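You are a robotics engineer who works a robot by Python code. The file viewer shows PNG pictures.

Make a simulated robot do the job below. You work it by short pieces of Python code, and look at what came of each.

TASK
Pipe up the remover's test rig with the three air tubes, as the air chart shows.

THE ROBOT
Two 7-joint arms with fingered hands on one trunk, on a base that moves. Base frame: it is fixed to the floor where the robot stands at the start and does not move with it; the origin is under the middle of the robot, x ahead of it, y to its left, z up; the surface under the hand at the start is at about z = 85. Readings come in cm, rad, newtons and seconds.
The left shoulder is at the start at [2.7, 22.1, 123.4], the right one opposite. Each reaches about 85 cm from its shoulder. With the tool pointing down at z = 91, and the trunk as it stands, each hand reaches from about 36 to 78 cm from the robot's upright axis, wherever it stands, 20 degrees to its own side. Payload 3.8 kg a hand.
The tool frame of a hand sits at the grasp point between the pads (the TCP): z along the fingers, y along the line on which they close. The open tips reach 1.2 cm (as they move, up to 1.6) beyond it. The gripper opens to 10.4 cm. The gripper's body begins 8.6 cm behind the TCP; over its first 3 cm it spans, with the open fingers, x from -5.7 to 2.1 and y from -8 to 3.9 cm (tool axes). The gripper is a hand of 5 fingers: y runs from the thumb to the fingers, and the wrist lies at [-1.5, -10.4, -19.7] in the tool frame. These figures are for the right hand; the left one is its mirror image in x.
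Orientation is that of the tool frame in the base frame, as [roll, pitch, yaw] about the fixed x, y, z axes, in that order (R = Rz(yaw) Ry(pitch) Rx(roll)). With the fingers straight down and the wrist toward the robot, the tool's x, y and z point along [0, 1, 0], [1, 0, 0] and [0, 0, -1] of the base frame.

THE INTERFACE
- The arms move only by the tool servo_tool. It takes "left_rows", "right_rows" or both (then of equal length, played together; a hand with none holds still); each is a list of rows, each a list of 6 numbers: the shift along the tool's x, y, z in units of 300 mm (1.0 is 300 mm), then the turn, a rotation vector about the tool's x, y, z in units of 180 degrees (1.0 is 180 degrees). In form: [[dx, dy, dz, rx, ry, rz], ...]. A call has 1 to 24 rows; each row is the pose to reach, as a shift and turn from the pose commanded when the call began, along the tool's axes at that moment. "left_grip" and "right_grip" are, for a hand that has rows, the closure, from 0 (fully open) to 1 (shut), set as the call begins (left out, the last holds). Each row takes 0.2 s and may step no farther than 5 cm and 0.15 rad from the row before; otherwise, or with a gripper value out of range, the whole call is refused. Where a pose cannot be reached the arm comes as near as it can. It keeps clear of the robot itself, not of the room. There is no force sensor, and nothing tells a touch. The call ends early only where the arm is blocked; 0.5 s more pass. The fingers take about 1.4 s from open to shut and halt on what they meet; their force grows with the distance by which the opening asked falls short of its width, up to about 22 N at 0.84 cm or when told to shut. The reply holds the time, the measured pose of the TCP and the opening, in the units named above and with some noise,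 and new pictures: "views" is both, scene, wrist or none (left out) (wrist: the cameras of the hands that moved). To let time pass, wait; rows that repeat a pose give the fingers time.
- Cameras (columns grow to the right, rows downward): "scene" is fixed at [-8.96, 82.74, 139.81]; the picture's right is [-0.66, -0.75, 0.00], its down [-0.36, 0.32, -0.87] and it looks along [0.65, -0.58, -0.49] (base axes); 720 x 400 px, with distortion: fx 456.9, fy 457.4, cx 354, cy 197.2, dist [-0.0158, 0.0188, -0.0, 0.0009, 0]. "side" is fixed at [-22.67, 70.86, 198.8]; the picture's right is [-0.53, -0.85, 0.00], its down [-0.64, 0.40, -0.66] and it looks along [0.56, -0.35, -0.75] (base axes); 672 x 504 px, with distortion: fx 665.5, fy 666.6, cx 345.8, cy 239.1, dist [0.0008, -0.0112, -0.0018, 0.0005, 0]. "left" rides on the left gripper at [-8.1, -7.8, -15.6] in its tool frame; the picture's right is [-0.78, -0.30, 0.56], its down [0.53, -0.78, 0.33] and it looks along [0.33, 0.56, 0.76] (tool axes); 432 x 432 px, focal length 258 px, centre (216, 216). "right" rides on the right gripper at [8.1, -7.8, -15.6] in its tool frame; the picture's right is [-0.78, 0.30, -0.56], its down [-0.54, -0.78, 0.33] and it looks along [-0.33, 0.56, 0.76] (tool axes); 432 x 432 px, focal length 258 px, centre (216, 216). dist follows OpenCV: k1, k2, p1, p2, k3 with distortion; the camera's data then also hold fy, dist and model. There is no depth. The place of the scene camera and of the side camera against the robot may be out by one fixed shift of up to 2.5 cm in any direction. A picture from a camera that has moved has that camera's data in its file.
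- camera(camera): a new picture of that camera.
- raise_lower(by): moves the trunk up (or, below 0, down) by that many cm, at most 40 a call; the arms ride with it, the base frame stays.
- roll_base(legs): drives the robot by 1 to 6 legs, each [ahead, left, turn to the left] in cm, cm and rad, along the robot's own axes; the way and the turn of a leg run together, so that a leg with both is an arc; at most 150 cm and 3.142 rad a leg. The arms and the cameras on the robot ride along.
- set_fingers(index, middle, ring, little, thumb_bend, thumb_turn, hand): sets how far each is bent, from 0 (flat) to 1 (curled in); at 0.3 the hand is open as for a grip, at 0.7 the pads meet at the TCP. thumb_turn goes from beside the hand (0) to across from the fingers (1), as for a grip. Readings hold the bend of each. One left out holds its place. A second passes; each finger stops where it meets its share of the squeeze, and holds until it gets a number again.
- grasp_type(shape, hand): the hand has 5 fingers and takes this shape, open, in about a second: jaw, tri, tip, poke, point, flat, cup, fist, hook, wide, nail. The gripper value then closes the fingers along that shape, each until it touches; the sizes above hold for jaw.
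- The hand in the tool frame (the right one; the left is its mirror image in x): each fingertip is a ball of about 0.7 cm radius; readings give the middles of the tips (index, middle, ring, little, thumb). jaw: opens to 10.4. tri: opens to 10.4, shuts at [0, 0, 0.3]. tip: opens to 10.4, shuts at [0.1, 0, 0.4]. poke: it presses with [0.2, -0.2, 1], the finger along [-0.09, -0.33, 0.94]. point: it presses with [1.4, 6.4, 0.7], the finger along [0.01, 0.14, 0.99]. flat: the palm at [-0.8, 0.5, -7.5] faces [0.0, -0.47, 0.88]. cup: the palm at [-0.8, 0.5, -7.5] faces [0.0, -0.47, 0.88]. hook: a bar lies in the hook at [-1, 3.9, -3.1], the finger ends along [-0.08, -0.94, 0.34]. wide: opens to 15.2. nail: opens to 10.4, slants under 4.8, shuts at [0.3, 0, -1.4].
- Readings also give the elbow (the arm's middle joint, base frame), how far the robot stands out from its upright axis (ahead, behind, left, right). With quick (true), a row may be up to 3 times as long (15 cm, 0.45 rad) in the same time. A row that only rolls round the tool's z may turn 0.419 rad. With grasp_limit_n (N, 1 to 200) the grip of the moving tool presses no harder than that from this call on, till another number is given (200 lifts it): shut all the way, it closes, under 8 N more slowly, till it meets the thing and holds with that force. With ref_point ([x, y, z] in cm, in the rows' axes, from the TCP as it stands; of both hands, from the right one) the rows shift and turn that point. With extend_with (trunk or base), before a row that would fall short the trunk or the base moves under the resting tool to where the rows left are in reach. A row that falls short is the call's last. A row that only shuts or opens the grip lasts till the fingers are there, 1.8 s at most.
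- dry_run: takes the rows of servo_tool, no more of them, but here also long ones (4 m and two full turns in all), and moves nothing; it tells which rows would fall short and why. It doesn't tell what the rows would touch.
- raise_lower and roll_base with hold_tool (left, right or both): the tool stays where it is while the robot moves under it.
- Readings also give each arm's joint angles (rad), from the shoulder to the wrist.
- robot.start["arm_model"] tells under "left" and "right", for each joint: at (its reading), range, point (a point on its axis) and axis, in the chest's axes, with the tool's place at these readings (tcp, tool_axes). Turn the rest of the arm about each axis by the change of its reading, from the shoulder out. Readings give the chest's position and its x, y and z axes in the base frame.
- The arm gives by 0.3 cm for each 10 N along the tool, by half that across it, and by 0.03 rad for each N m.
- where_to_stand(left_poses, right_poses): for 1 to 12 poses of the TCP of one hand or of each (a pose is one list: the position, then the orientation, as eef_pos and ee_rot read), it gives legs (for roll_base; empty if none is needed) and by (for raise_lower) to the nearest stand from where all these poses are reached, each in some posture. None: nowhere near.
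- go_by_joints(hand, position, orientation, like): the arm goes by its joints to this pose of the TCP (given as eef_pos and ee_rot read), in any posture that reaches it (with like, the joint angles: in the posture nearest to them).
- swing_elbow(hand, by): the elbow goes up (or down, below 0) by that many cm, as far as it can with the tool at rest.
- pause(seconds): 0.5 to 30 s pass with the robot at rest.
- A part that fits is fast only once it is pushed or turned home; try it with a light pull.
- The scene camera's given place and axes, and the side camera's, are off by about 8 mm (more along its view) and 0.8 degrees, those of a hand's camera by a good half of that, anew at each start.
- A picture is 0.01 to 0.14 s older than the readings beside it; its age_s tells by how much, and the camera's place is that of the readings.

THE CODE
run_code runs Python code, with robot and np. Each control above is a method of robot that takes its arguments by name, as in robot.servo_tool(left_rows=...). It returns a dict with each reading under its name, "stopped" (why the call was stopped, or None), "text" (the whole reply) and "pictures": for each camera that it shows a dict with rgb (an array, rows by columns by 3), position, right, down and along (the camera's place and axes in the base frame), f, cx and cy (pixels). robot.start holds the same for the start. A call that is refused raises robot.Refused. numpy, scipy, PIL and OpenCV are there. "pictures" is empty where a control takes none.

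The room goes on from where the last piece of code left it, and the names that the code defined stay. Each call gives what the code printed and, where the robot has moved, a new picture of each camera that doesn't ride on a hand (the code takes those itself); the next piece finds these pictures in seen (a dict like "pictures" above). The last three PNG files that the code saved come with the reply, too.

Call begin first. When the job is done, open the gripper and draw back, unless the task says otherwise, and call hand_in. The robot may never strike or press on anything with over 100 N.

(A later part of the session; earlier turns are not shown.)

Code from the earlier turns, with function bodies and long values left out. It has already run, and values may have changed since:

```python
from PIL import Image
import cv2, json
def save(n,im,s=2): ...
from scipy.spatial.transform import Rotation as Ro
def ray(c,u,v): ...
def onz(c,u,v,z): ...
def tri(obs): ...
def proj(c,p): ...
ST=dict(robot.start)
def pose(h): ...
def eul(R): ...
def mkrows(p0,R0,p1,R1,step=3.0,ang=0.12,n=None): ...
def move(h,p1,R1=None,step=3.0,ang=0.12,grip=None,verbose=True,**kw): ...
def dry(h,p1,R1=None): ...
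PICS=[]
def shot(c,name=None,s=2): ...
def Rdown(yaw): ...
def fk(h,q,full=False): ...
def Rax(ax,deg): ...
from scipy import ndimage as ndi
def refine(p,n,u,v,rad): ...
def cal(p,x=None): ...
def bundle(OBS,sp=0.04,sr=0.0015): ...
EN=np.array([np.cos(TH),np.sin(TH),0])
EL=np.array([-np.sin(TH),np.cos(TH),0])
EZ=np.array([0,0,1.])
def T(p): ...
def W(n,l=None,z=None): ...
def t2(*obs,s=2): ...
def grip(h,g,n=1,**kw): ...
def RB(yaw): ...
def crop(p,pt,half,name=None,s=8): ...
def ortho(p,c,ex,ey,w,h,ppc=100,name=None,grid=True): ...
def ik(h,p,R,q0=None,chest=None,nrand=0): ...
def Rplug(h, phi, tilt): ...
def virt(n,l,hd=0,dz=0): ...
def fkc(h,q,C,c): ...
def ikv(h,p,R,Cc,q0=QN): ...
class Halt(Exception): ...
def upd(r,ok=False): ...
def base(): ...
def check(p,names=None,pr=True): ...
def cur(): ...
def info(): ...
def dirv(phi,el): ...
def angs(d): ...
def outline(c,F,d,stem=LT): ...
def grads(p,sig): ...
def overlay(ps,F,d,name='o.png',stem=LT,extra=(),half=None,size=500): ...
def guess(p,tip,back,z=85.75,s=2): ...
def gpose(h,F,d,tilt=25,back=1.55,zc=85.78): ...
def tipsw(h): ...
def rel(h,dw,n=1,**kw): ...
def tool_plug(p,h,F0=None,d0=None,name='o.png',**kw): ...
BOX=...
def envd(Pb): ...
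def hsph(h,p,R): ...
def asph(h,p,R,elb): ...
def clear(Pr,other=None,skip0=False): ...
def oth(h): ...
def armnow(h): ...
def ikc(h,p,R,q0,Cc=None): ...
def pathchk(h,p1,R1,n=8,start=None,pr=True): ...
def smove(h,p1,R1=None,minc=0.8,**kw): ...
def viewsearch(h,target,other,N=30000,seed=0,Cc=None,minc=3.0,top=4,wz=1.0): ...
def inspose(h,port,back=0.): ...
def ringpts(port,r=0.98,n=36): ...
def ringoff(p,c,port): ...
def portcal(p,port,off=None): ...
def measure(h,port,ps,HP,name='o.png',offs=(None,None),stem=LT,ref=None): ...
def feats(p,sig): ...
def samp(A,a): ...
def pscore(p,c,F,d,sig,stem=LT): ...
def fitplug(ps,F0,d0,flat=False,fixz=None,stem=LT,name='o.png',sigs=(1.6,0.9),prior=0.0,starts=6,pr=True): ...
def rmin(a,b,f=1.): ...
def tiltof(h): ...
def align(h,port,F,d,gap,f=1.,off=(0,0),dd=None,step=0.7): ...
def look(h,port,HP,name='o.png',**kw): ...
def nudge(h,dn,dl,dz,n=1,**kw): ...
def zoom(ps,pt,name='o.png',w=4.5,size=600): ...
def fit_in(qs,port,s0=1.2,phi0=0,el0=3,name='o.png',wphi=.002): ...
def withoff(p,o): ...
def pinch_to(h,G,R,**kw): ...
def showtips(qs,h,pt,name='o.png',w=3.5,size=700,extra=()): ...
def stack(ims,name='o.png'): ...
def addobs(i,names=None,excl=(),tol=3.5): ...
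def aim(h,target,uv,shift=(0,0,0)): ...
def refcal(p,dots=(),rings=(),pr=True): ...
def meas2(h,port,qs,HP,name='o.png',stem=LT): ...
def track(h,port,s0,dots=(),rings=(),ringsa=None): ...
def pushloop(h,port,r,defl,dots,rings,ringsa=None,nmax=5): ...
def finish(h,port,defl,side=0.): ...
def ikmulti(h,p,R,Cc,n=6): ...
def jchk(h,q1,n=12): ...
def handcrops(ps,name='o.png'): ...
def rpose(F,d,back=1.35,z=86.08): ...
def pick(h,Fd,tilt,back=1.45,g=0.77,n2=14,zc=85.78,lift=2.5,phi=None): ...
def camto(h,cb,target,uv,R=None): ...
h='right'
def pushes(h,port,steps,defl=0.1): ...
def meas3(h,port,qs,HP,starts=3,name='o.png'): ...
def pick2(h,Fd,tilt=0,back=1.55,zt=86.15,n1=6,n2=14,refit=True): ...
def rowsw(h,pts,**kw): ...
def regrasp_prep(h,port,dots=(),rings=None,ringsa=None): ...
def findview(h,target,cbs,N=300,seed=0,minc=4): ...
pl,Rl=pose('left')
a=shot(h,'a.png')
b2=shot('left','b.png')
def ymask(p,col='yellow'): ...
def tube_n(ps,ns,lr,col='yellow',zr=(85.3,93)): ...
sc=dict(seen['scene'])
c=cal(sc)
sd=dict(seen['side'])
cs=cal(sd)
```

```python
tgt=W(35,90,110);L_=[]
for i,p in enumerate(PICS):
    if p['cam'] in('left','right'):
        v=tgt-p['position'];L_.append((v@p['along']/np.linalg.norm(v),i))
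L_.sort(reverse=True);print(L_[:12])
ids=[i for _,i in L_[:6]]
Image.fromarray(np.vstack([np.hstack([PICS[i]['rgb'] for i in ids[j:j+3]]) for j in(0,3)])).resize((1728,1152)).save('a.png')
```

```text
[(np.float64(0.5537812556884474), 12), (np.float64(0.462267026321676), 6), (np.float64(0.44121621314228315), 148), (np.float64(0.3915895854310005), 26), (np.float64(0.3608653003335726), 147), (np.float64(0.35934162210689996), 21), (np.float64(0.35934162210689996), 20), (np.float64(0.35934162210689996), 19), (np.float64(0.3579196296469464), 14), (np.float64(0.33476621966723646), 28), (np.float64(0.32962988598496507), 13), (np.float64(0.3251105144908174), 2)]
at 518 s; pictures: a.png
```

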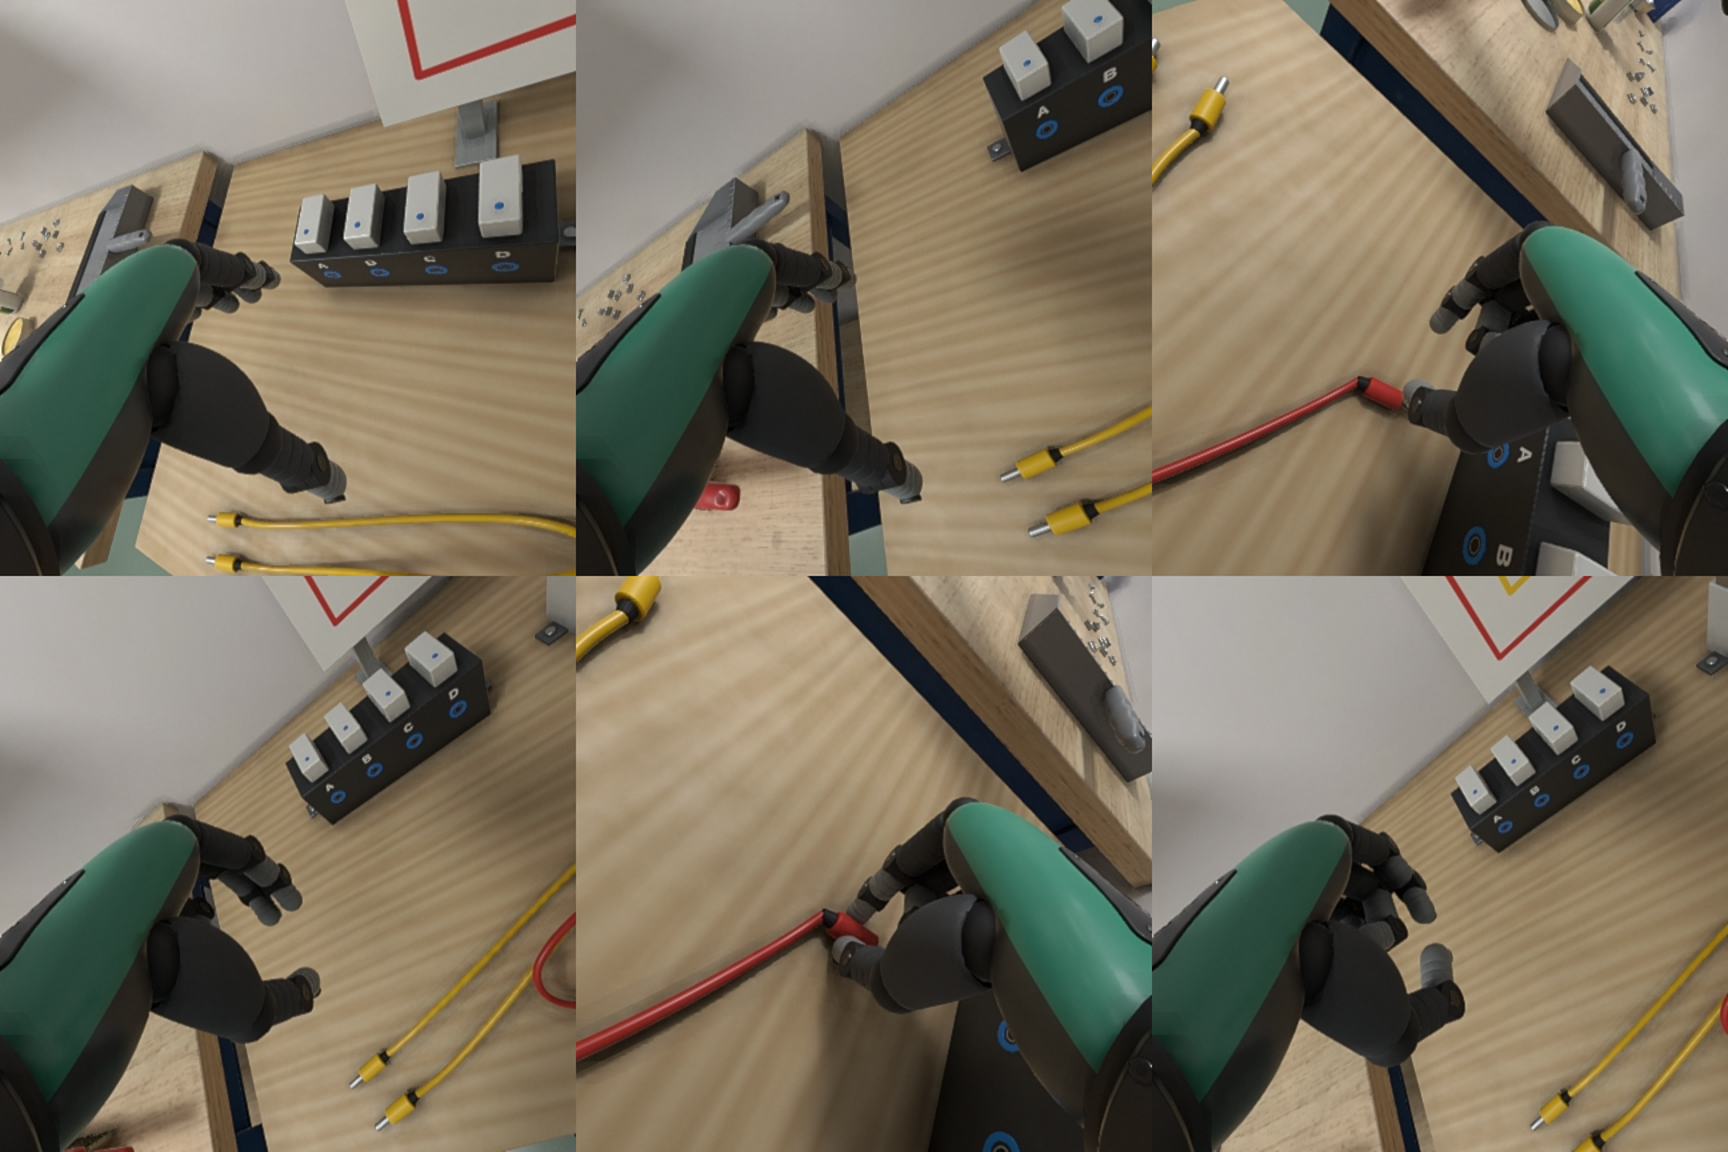

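```python
def tri2(obs):
    A_=np.zeros((3,3));b_=np.zeros(3)
    for c_,u,v in obs:
        o=c_['position'];d_=onz(c_,u,v,0)-o;d_/=np.linalg.norm(d_);M=np.eye(3)-np.outer(d_,d_);A_+=M;b_+=M@o
    return np.linalg.solve(A_,b_)
print('handle end',T(tri2([(c,50,277),(cs,40,348)])))
c12=cal(PICS[12]);print('nb corner',T(onz(c12,80*.75,570*.75,86)),T(onz(c12,108*.75,565*.75,86)),'own corner',T(onz(c12,137*.75,545*.75,85.2)))
Cv=virt(14,38)
q=np.array(ST['right_joint angles']);RS=[]
for pb,ph in [((64,-5.5,86.5),-22),((61,-3,92),-20),((57,5,96),-15),((56,15,98),-10),((56,25,98),-10),((57,35,96),-10),((58,42,93),-10),((58,42,88),-10),((58,42,88),-30)]:
    q,e,el=ikc('right',W(*pb),Rplug('right',ph,0),q,Cv);RS.append(asph('right',W(*pb),Rplug('right',ph,0),el));print(pb,ph,'e %.2f'%e,q,el)
RSa=(np.vstack([r_[0] for r_ in RS]),np.concatenate([r_[1] for r_ in RS]))
rng=np.random.default_rng(0);pl,Rl=pose('left');ql=np.array(ST['left_joint angles']);out=[]
for k in range(1500):
    cb=np.array([rng.uniform(52,78),rng.uniform(60,85),rng.uniform(106,130)]);uv=(rng.uniform(216,370),rng.uniform(70,170))
    p,R=camto('left',cb,W(50,22,87),uv,Ro.from_rotvec(rng.normal(size=3)*.5).as_matrix()@Rl)
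    if clear(hsph('left',p,R),RSa)[0]<4:continue
    out.append((np.linalg.norm(Ro.from_matrix(Rl.T@R).as_rotvec())+cb[1]/40+cb[2]/60,p,R,cb))
out.sort(key=lambda x:x[0]);LP=[]
for _,p,R,cb in out[:60]:
    q2,e,el=ikc('left',p,R,ql,Cv)
    cc=clear(asph('left',p,R,el),RSa)
    if e<.05 and cc[0]>4:
        print('cam',cb,'tcp',T(p),'q',q2,'el',el,cc);LP.append((p,R))
        if len(LP)>4:break
```

```text
handle end [81.   61.49 94.7 ]
nb corner [32.32 67.46 86.  ] [35.28 61.44 86.  ] own corner [38.88 57.61 85.2 ]
(64, -5.5, 86.5) -22 e 0.00 [ 1.44  0.86 -1.8   1.25  1.13 -1.66  2.43] [ 37.49  -4.44 118.78]
(61, -3, 92) -20 e 0.00 [ 1.54  0.99 -1.78  1.55  1.14 -1.81  2.5 ] [ 35.03  -7.02 121.08]
(57, 5, 96) -15 e 0.00 [ 1.59  1.   -1.74  1.85  1.21 -1.96  2.67] [ 35.09  -7.04 122.13]
(56, 15, 98) -10 e 0.00 [ 1.69  0.77 -1.8   1.9   1.37 -2.    2.85] [ 39.86  -2.27 124.03]
(56, 25, 98) -10 e 0.38 [ 1.7   0.46 -1.8   1.73  1.52 -2.    3.  ] [ 44.29   5.63 124.49]
(57, 35, 96) -10 e 0.95 [ 1.63  0.11 -1.79  1.39  1.54 -2.    3.  ] [ 46.16  15.66 122.58]
(58, 42, 93) -10 e 0.00 [ 1.55 -0.16 -1.81  1.07  1.5  -1.97  2.97] [ 45.03  23.4  120.35]
(58, 42, 88) -10 e 0.00 [ 1.46 -0.2  -1.87  0.98  1.46 -1.89  2.95] [ 44.32  24.49 117.79]
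(58, 42, 88) -30 e 1.44 [ 1.33 -0.36 -1.66  0.53  1.33 -2.    3.  ] [ 41.78  29.02 115.24]
cam [ 71.02  69.21 112.31] tcp [ 76.22  50.65 113.14] q [ 1.49  0.46 -1.2   0.56 -0.58  1.66  0.63] el [ 44.08  70.66 120.7 ] (np.float64(4.388760635751027), 'other(np.int64(0), np.int64(83))')
cam [ 71.94  70.2  110.34] tcp [ 76.5   51.46 110.86] q [ 1.51  0.36 -1.22  0.34 -0.61  1.77  0.51] el [ 45.03  67.84 120.99] (np.float64(4.125831685947342), 'other(np.int64(0), np.int64(83))')
cam [ 71.65  67.68 115.57] tcp [ 76.33  48.96 115.23] q [ 1.56  0.42 -1.23  0.54 -0.62  1.67  0.67] el [ 44.67  69.34 122.51] (np.float64(5.327182484440623), 'other(np.int64(0), np.int64(83))')
cam [ 64.63  77.18 109.38] tcp [ 73.55  60.37 106.16] q [ 1.37  0.83 -1.24  0.97 -0.66  1.44  0.78] el [ 38.15  79.74 118.74] (np.float64(5.257799486311841), 'other(np.int64(1), np.int64(108))')
cam [ 68.19  74.96 112.7 ] tcp [ 75.9   57.33 111.32] q [ 1.48  0.61 -1.22  0.65 -0.6   1.62  0.77] el [ 42.19  74.58 120.47] (np.float64(7.19174763808374), 'other(np.int64(0), np.int64(83))')
at 518 s; pictures: none, as the robot has not moved
```

```python
p,R=LP[0]
smove('left',p+W(1.4,-14.3,0),R,step=3)
r=upd(robot.roll_base(legs=[[-1.5,14.3,-0.01]]))
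print(base());info()
b=shot('left','b.png')
```

```text
path left clear 11.2 nbitems:5 @4 ik 0.00 q [ 1.48  0.43 -1.19  0.51 -0.59  1.67  0.6 ] elbow [ 45.49  55.73 121.47]
left at [ 64.26  56.88 113.37] err [0.12 0.03 0.23] rot err 0.005 w 3.17 q [ 1.47  0.43 -1.17  0.52 -0.61  1.67  0.61]
   tcp [ 77.74  36.34 113.37] elbow [ 45.37  55.98 121.33]
[13.77 38.2  -0.53]
   left tcp [ 76.4   49.9  113.29] elbow [ 44.3   69.53 121.33] w 3.17
   right tcp [58.03  9.61 97.2 ] elbow [ 37.65  -3.89 122.69] w 3.26
pic 269 left
at 522 s; pictures: scene, side, b.png
```

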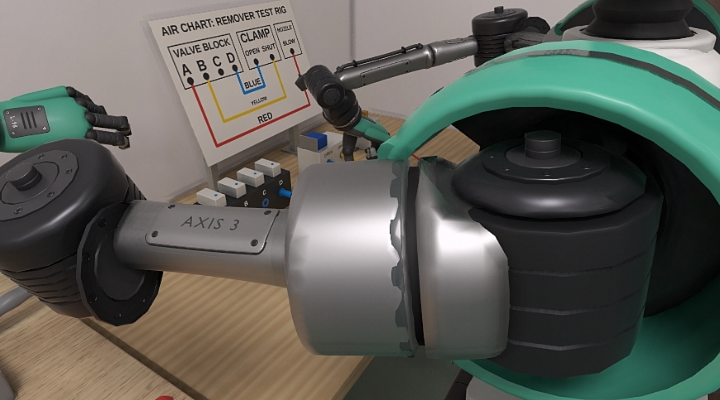

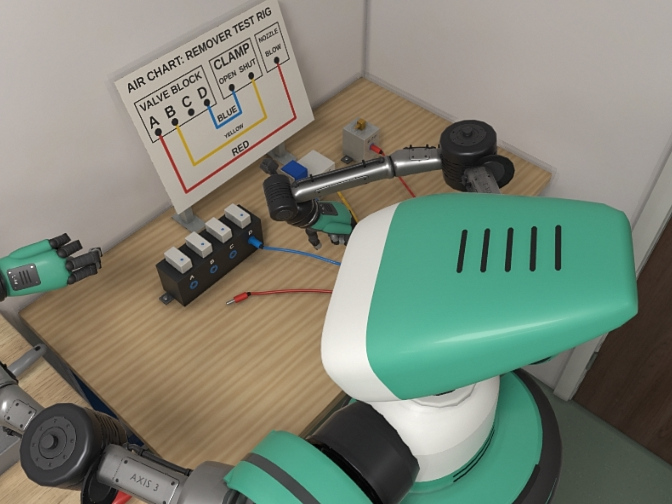

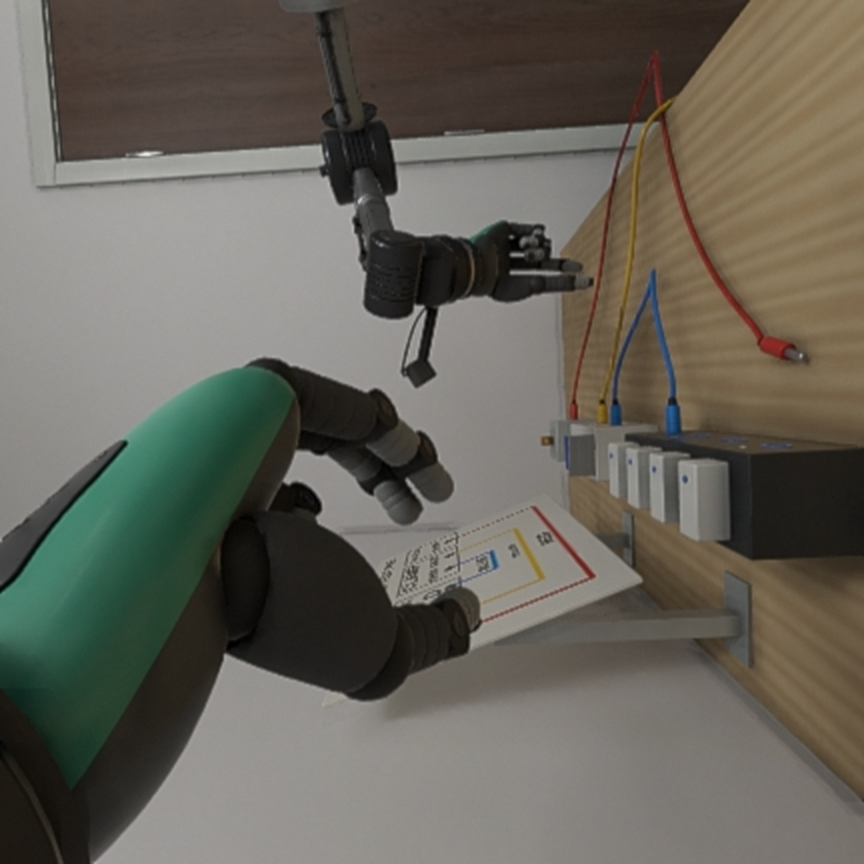

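```python
h='right'
Rr=Rplug(h,-20,0)
smove(h,W(52.5,-0.6,91.5),Rr,step=2.5)
a=shot(h);b=shot('left')
YT=tube_n([a,b],(58,56,54),(-8,4))
save('a.png',a['rgb'],2)
```

```text
path right clear 5.9 table:0 @7 ik 0.00 q [ 1.49  1.16 -1.8   1.9   1.12 -1.84  2.69] elbow [ 30.31  -9.68 121.97]
right at [50.61 14.26 91.41] err [ 0.09 -0.04 -0.09] rot err 0.002 w 3.26 q [ 1.53  1.15 -1.86  1.89  1.13 -1.82  2.7 ]
   tcp [52.58 -0.66 91.41] elbow [ 30.41  -9.73 122.38]
pic 270 right
pic 271 left
n 58 l -2.60 z 87.60  s -1.9
n 56 l -1.60 z 87.65  s -1.2
n 54 l -0.80 z 87.40  s 1.0
at 524 s; pictures: scene, side, a.png
```

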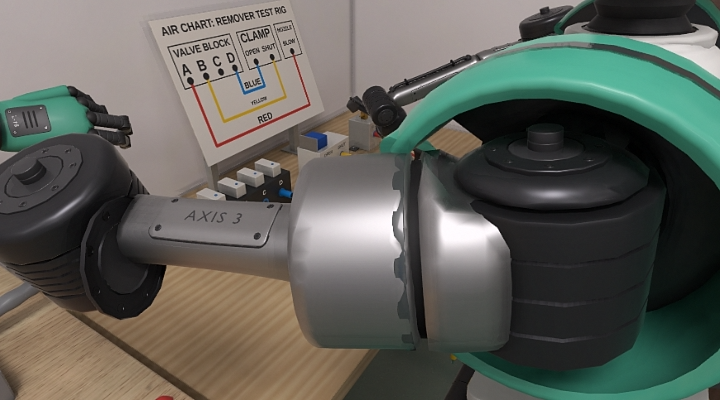

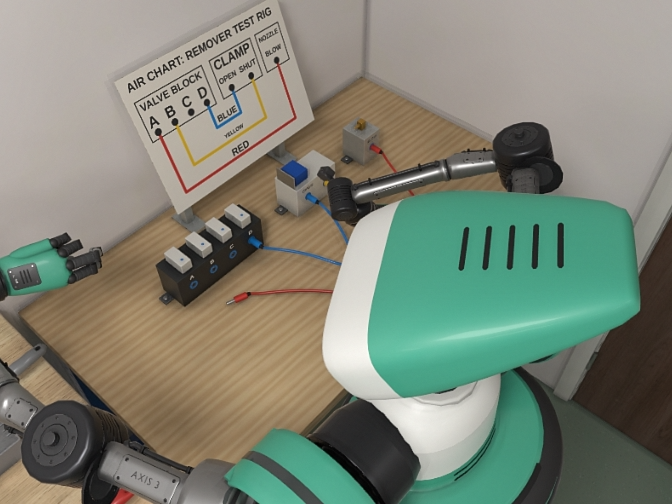

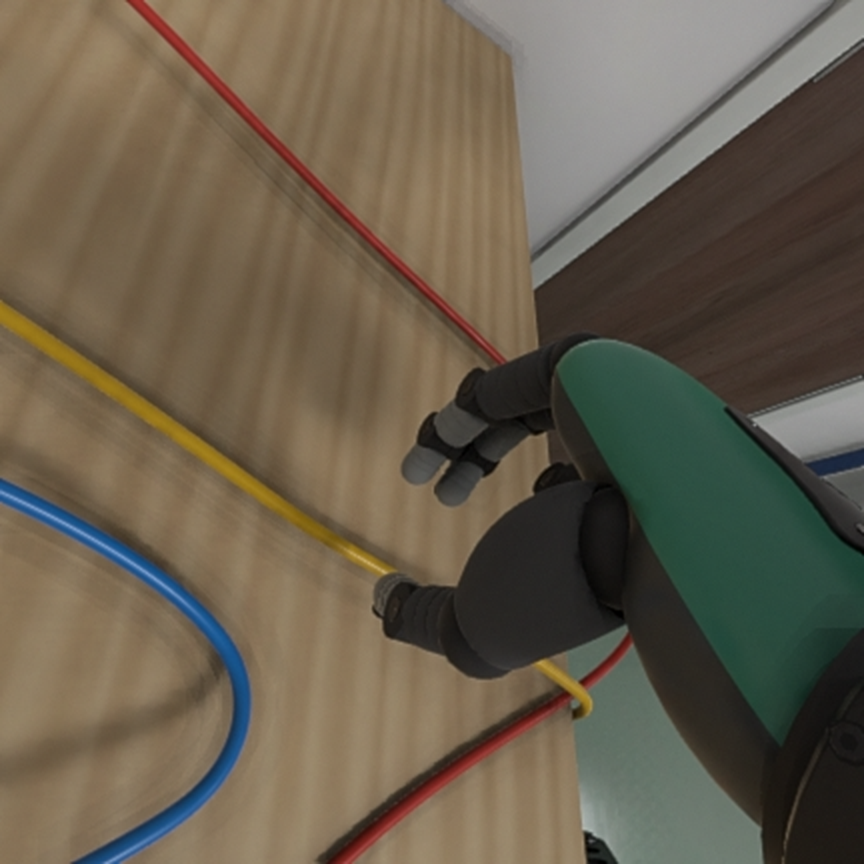

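```python
move(h,W(52.5,-0.3,86.35),Rr,step=1.0)
a0=shot(h)
grip(h,1.0,grasp_limit_n=4);grip(h,1.0,n=2)
a1=shot(h);print(ST[h+'_fingertips'])
nudge(h,0,1,4,n=5)
a2=shot(h);b=shot('left','b.png');handcrops([a0,a1,a2]);print(ST[h+'_fingertips'])
```

```text
right at [50.41 14.82 86.49] err [-0.02  0.23  0.14] rot err 0.002 w 3.26 q [ 1.43  1.08 -1.88  1.82  1.09 -1.73  2.75]
pic 272 right
right w 0.0 bend [0.67, 0.71, 0.95, 0.96, 0.32, 1.0]
right w 0.0 bend [0.7, 0.71, 0.99, 1.0, 0.7, 1.0]
pic 273 right
[[0.88, 0.32, 0.43], [-0.8, 0.06, 0.38], [-2.52, -0.61, -6.13], [-3.63, -0.63, -6.83], [0.02, -0.4, 0.37]]
moved [-0.05  0.67  3.78] tcp [52.51  0.58 90.3 ] w 0.0
pic 274 right
pic 275 left
[[0.98, 0.4, 0.36], [-0.8, 0.06, 0.38], [-2.52, -0.61, -6.13], [-3.63, -0.63, -6.83], [0.02, -0.4, 0.37]]
at 531 s; pictures: scene, side, b.png, o.png
```

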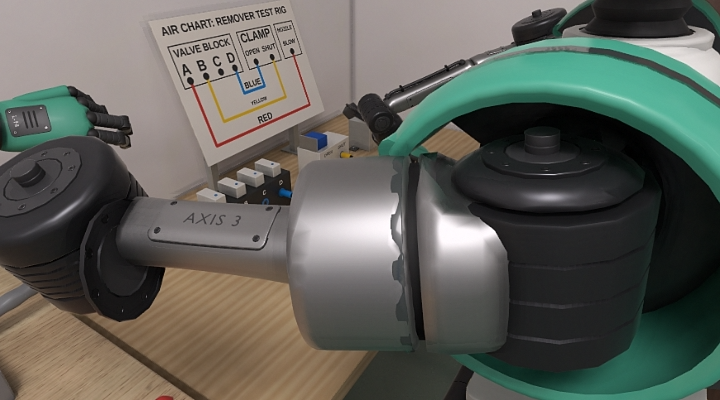

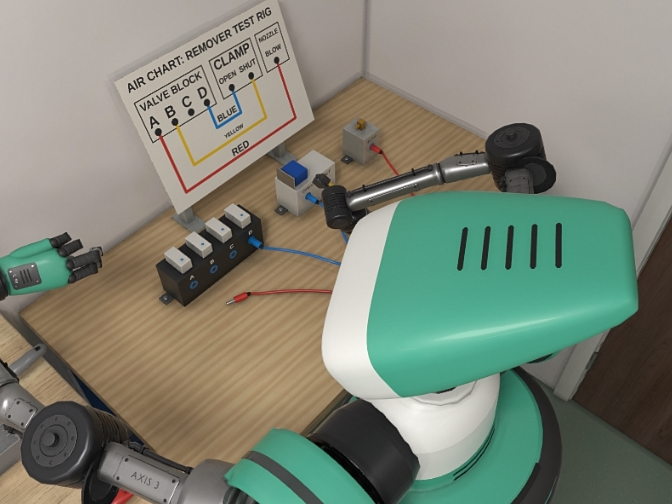

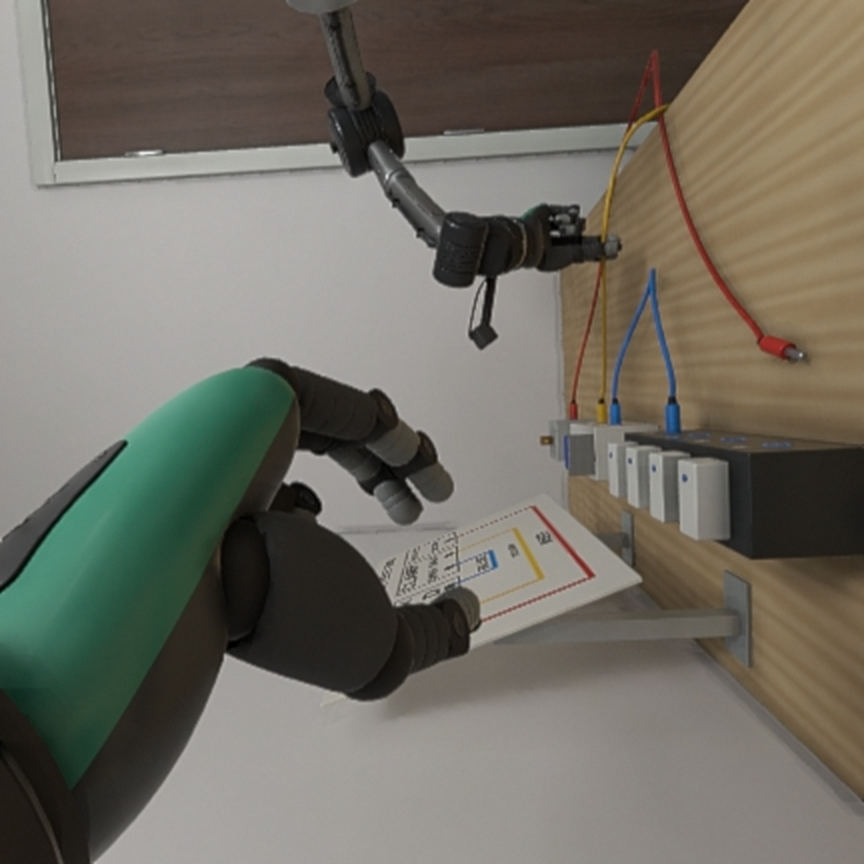

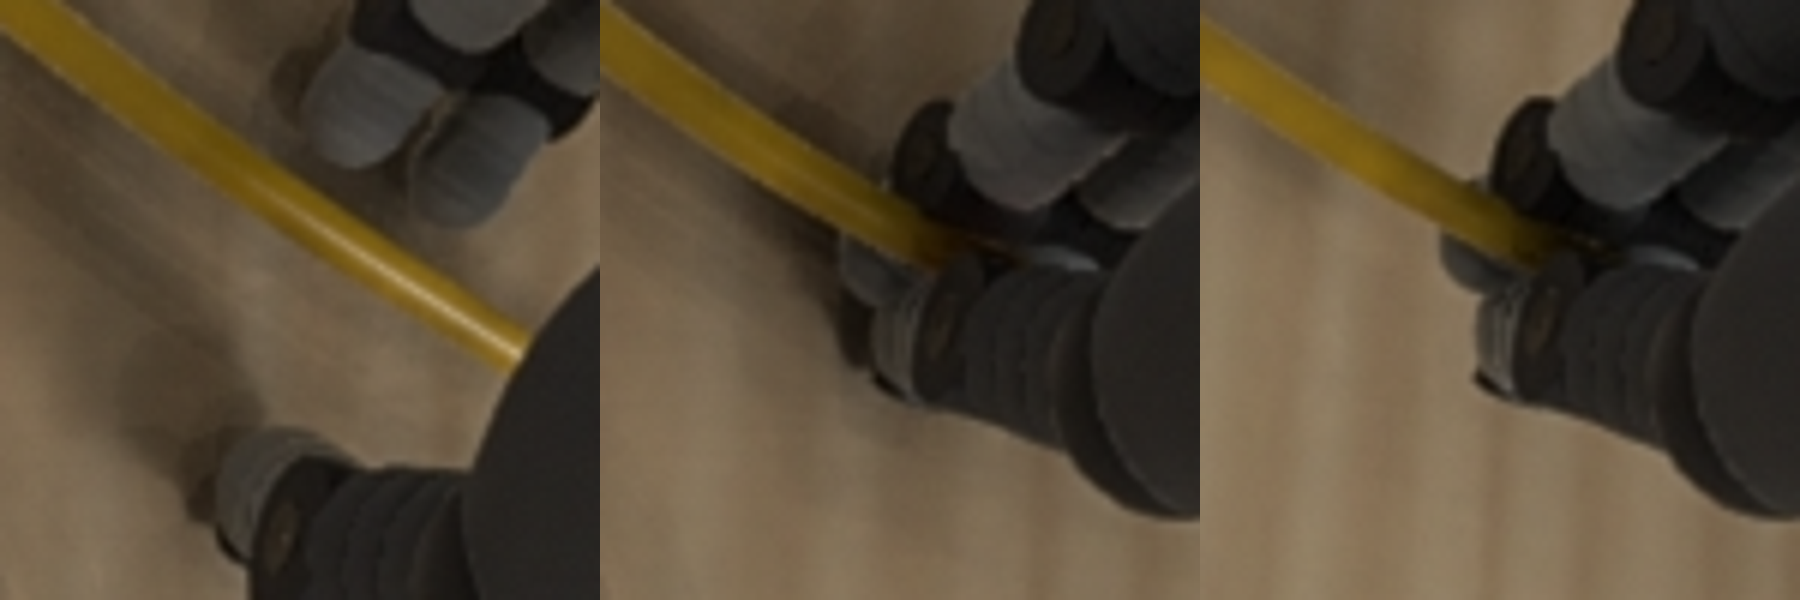

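```python
def over(ps,name='o.png'):Image.fromarray(np.hstack([p['rgb'] for p in ps])).resize((864*len(ps),864),Image.LANCZOS).save(name)
smove(h,W(53,11,92.5),Rplug(h,-10,0),step=1.0,minc=.5)
a=shot(h);b=shot('left');over([a,b]);print(ST[h+'_fingertips'])
```

```text
path right clear 4.5 table:0 @2 ik 0.00 q [ 1.53  0.89 -1.84  1.97  1.2  -1.91  2.85] elbow [ 36.76  -5.2  121.96]
right at [48.29 25.22 92.59] err [ 0.58 -0.35  0.09] rot err 0.010 w 0.0 q [ 1.53  0.9  -1.82  1.96  1.19 -1.91  2.84]
   tcp [53.46 10.5  92.59] elbow [ 36.48  -5.24 121.72]
pic 276 right
pic 277 left
[[1.23, 1.38, 0.71], [-0.89, -0.05, 0.34], [-2.52, -0.61, -6.13], [-3.63, -0.63, -6.83], [0.42, 0.15, 0.31]]
at 537 s; pictures: scene, side, o.png
```

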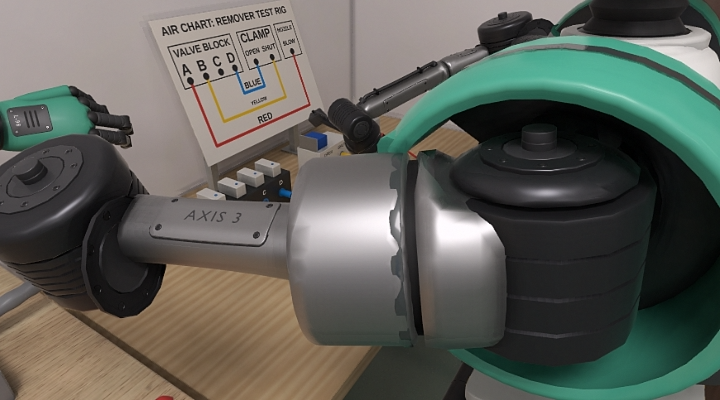

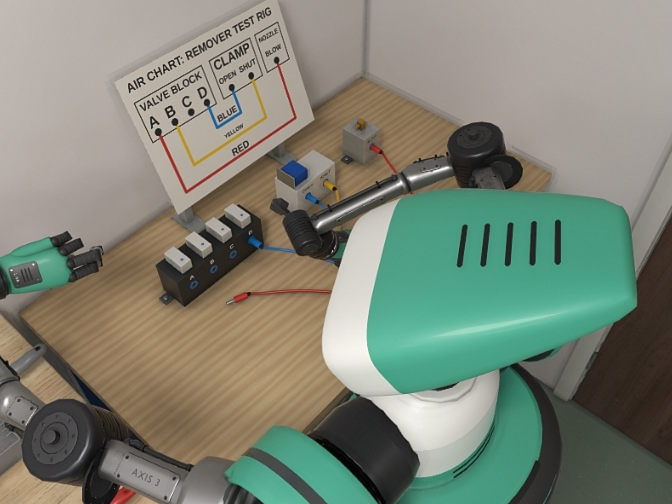

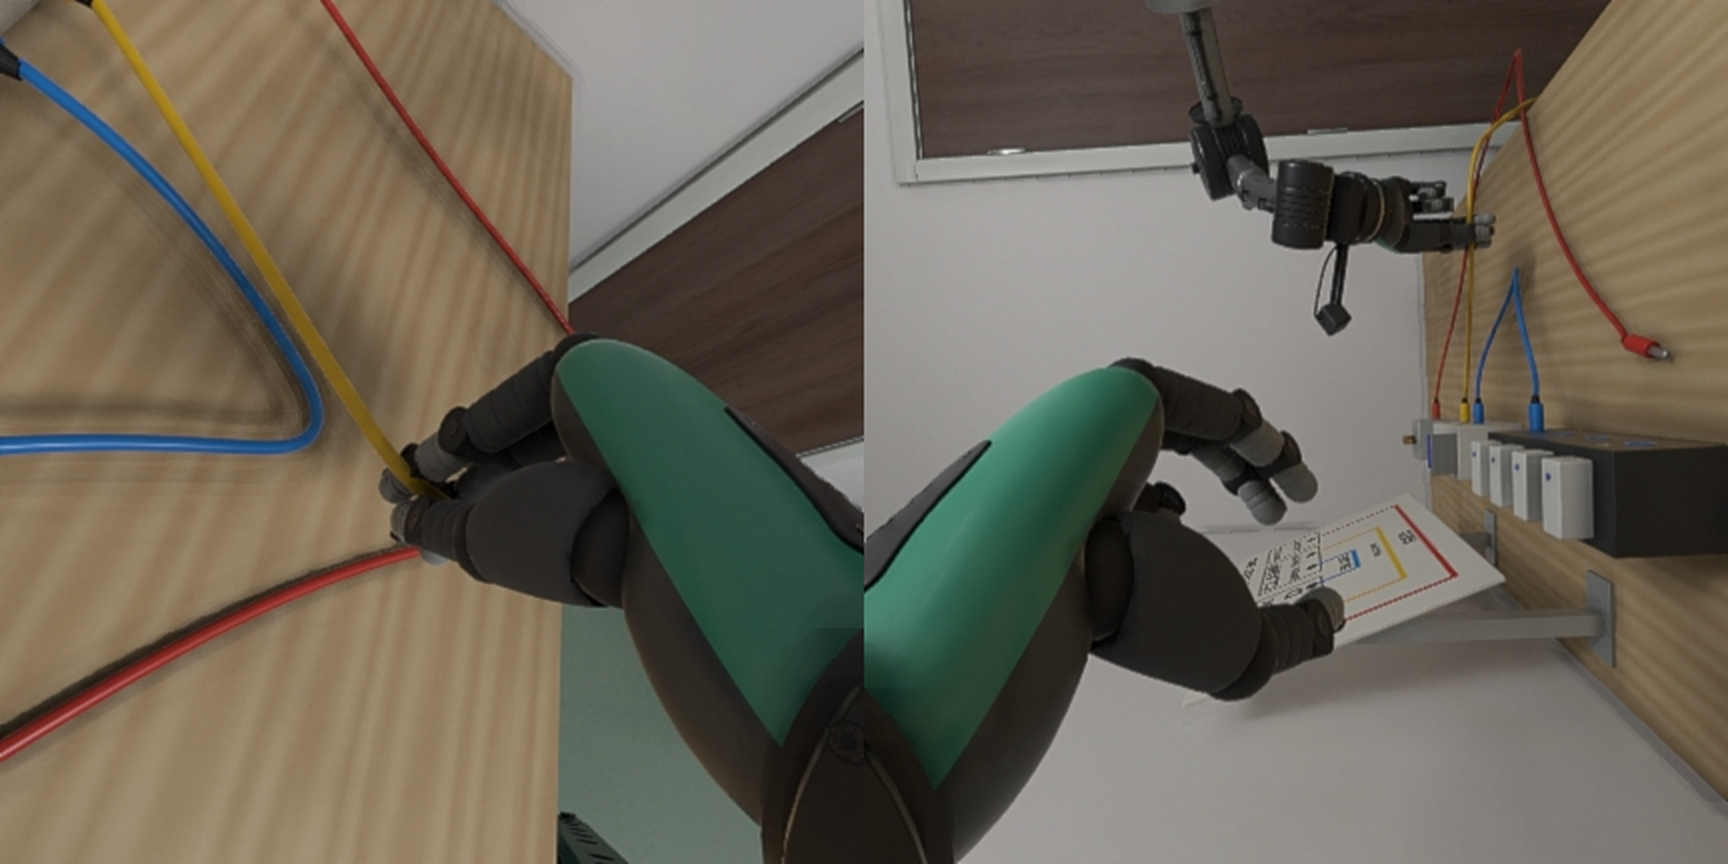

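```python
nudge(h,1.3,-1.3,0,n=3)
grip(h,0.964,grasp_limit_n=200)
print(ST[h+'_fingertips'])
a0=shot(h)
nudge(h,-1.3,3.0,0,n=5)
print(ST[h+'_fingertips'])
a=shot(h);b=shot('left');over([a,b]);handcrops([a0,a],'a.png')
```

```text
moved [ 0.85 -0.82  0.03] tcp [54.31  9.68 92.62] w 0.0
right w 0.42 bend [0.67, 0.69, 0.95, 0.96, 0.68, 1.0]
[[0.89, 0.93, 0.46], [-0.85, 0.87, 0.47], [-2.51, -0.72, -5.43], [-3.59, -0.74, -6.21], [-0.03, -0.99, 0.36]]
pic 278 right
moved [-1.27  3.02 -0.05] tcp [52.97 12.9  92.66] w 0.52
[[0.87, 0.78, 0.44], [-0.85, 0.87, 0.47], [-2.51, -0.72, -5.43], [-3.59, -0.74, -6.21], [-0.03, -0.99, 0.36]]
pic 279 right
pic 280 left
at 544 s; pictures: scene, side, o.png, a.png
```

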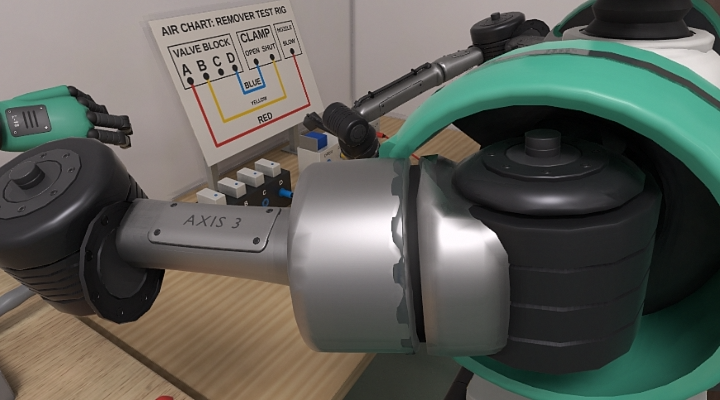

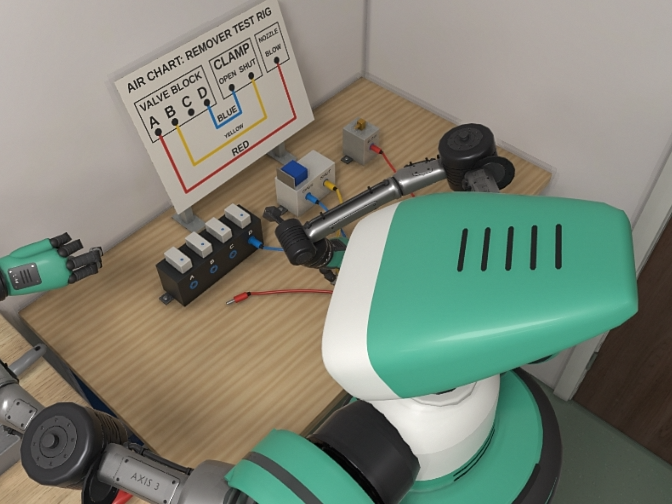

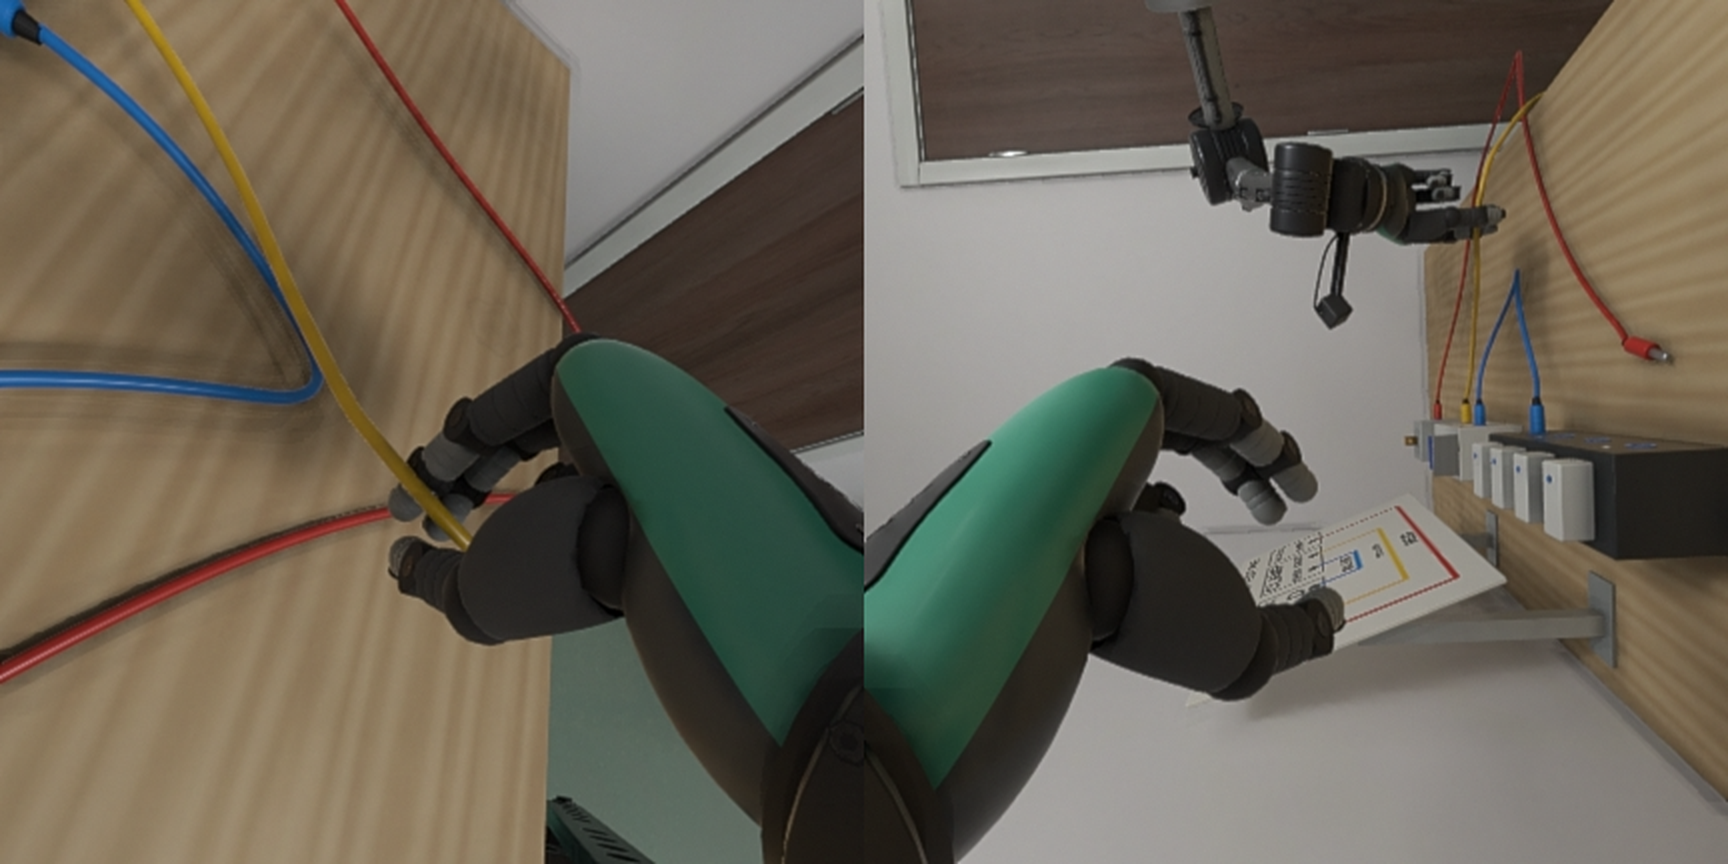

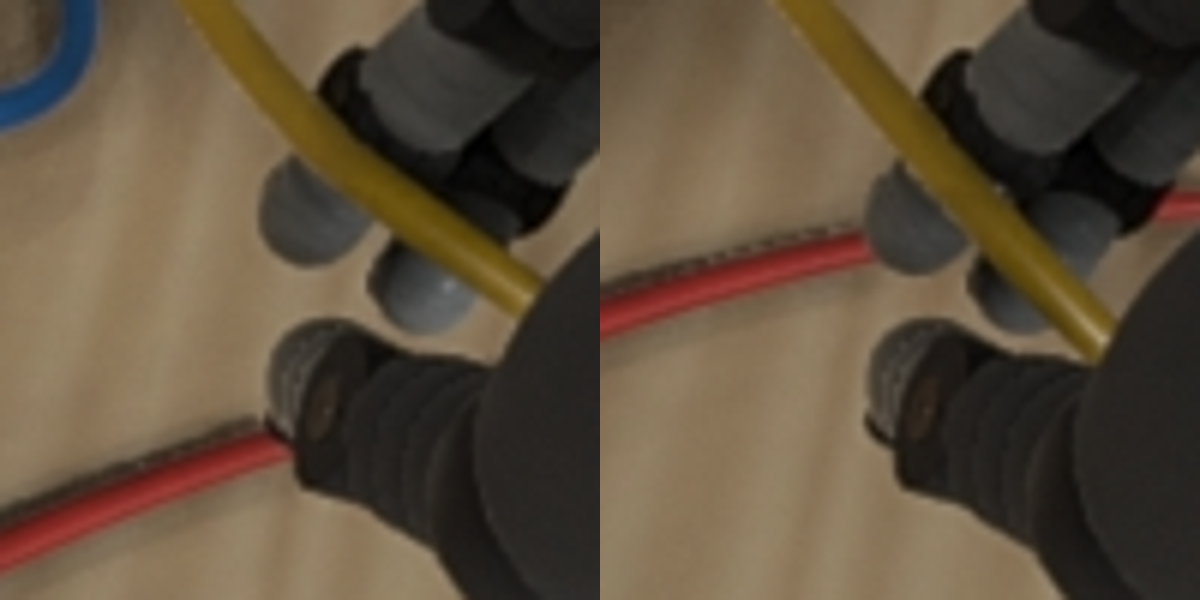

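```python
def slide(pb,ph,step=1.2):
    p1=W(*pb);smove(h,p1,Rplug(h,ph,0),step=step,minc=.5);e=np.linalg.norm(pose(h)[0]-p1);print(np.array(ST[h+'_fingertips'])[[0,1,4]].tolist())
    return e
e=slide((55,18,93),-5)
if e<.35:e=slide((57,23,93),-3)
a=shot(h);b=shot('left');over([a,b])
```

```text
path right clear 6.4 table:0 @2 ik 0.00 q [ 1.53  0.67 -1.8   1.87  1.24 -1.94  2.87] elbow [ 40.84  -0.18 121.43]
right at [47.48 32.76 93.05] err [-0.17 -0.09  0.05] rot err 0.006 w 0.44 q [ 1.57  0.66 -1.85  1.87  1.27 -1.92  2.88]
   tcp [54.82 17.96 93.05] elbow [ 41.23  -0.13 122.23]
[[0.81, 1.02, 0.4], [-0.85, 0.87, 0.47], [-0.03, -0.99, 0.36]]
path right clear 6.7 table:0 @7 ik 0.00 q [ 1.55  0.49 -1.82  1.72  1.29 -1.92  2.87] elbow [ 43.47   4.47 121.84]
right at [48.52 37.94 92.65] err [ 0.37 -0.27 -0.35] rot err 0.009 w 0.27 q [ 1.61  0.47 -1.9   1.71  1.35 -1.87  2.87]
   tcp [57.28 22.64 92.65] elbow [ 43.47   4.86 123.33]
[[1.02, 1.68, 0.57], [-0.86, 0.84, 0.38], [0.16, -0.43, 0.23]]
pic 281 right
pic 282 left
at 549 s; pictures: scene, side, o.png
```

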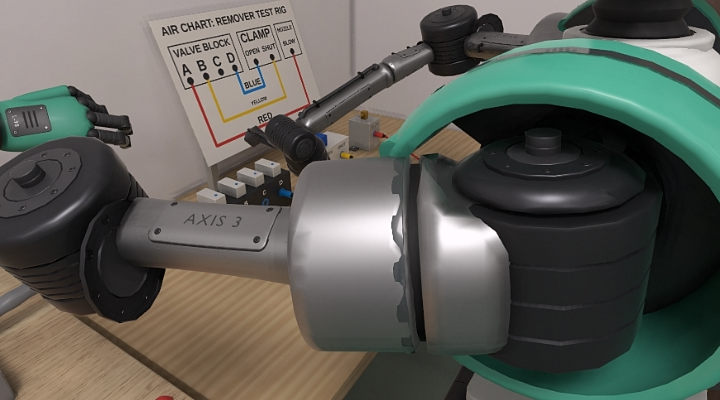

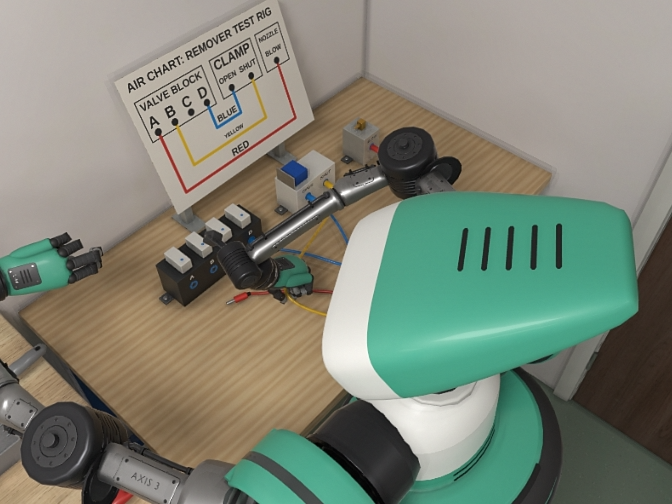

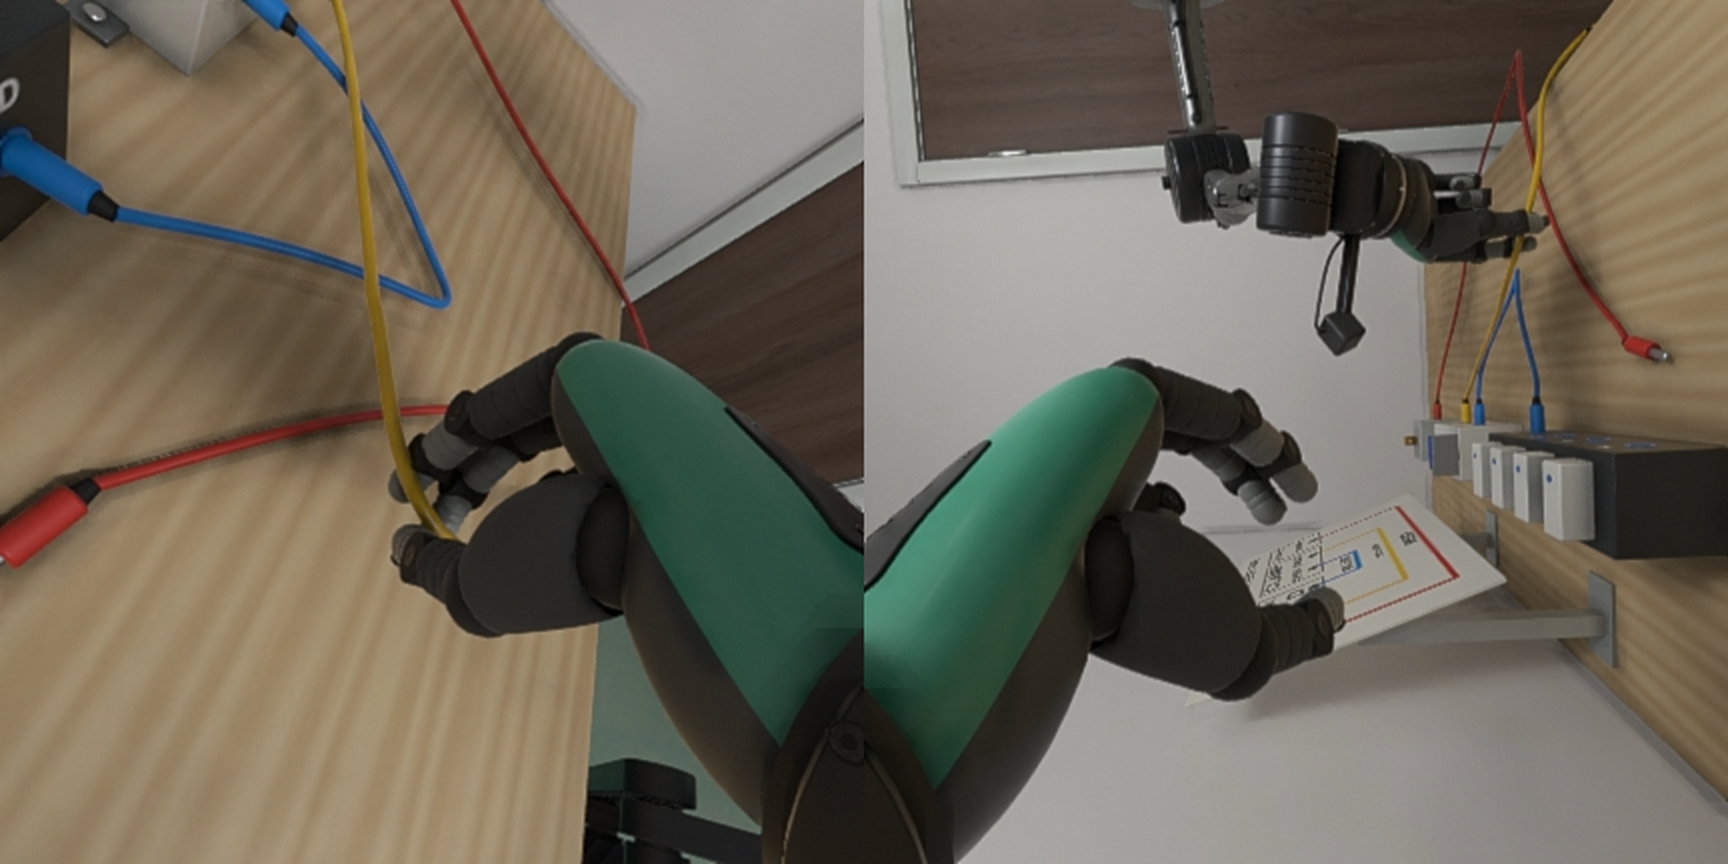

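```python
e=slide((59,21.5,95),-12,step=1.0)
e=slide((64,21.5,100),-22,step=1.0)
a=shot(h);b=shot('left');over([a,b])
```

```text
path right clear 6.9 table:0 @2 ik 0.00 q [ 1.63  0.48 -1.86  1.62  1.42 -1.92  2.91] elbow [ 43.67   4.73 123.79]
right at [50.16 37.81 95.28] err [-0.33  0.47  0.28] rot err 0.013 w 0.44 q [ 1.73  0.44 -1.97  1.63  1.5  -1.84  2.92]
   tcp [58.82 22.05 95.28] elbow [ 43.98   5.6  126.1 ]
[[0.7, 0.74, 0.34], [-0.89, 0.91, 0.35], [0.01, -0.97, 0.27]]
path right clear 10.2 table:0 @2 ik 0.00 q [ 1.76  0.35 -1.91  1.31  1.6  -1.94  2.85] elbow [ 44.6    8.36 127.3 ]
right at [55.25 38.76 99.86] err [-0.04  0.01 -0.14] rot err 0.005 w 0.41 q [ 1.83  0.32 -2.04  1.31  1.69 -1.87  2.84]
   tcp [63.97 21.52 99.86] elbow [ 44.48   8.87 129.32]
[[0.82, 0.9, 0.38], [-0.89, 0.91, 0.35], [0.01, -0.97, 0.27]]
pic 283 right
pic 284 left
at 555 s; pictures: scene, side, o.png
```

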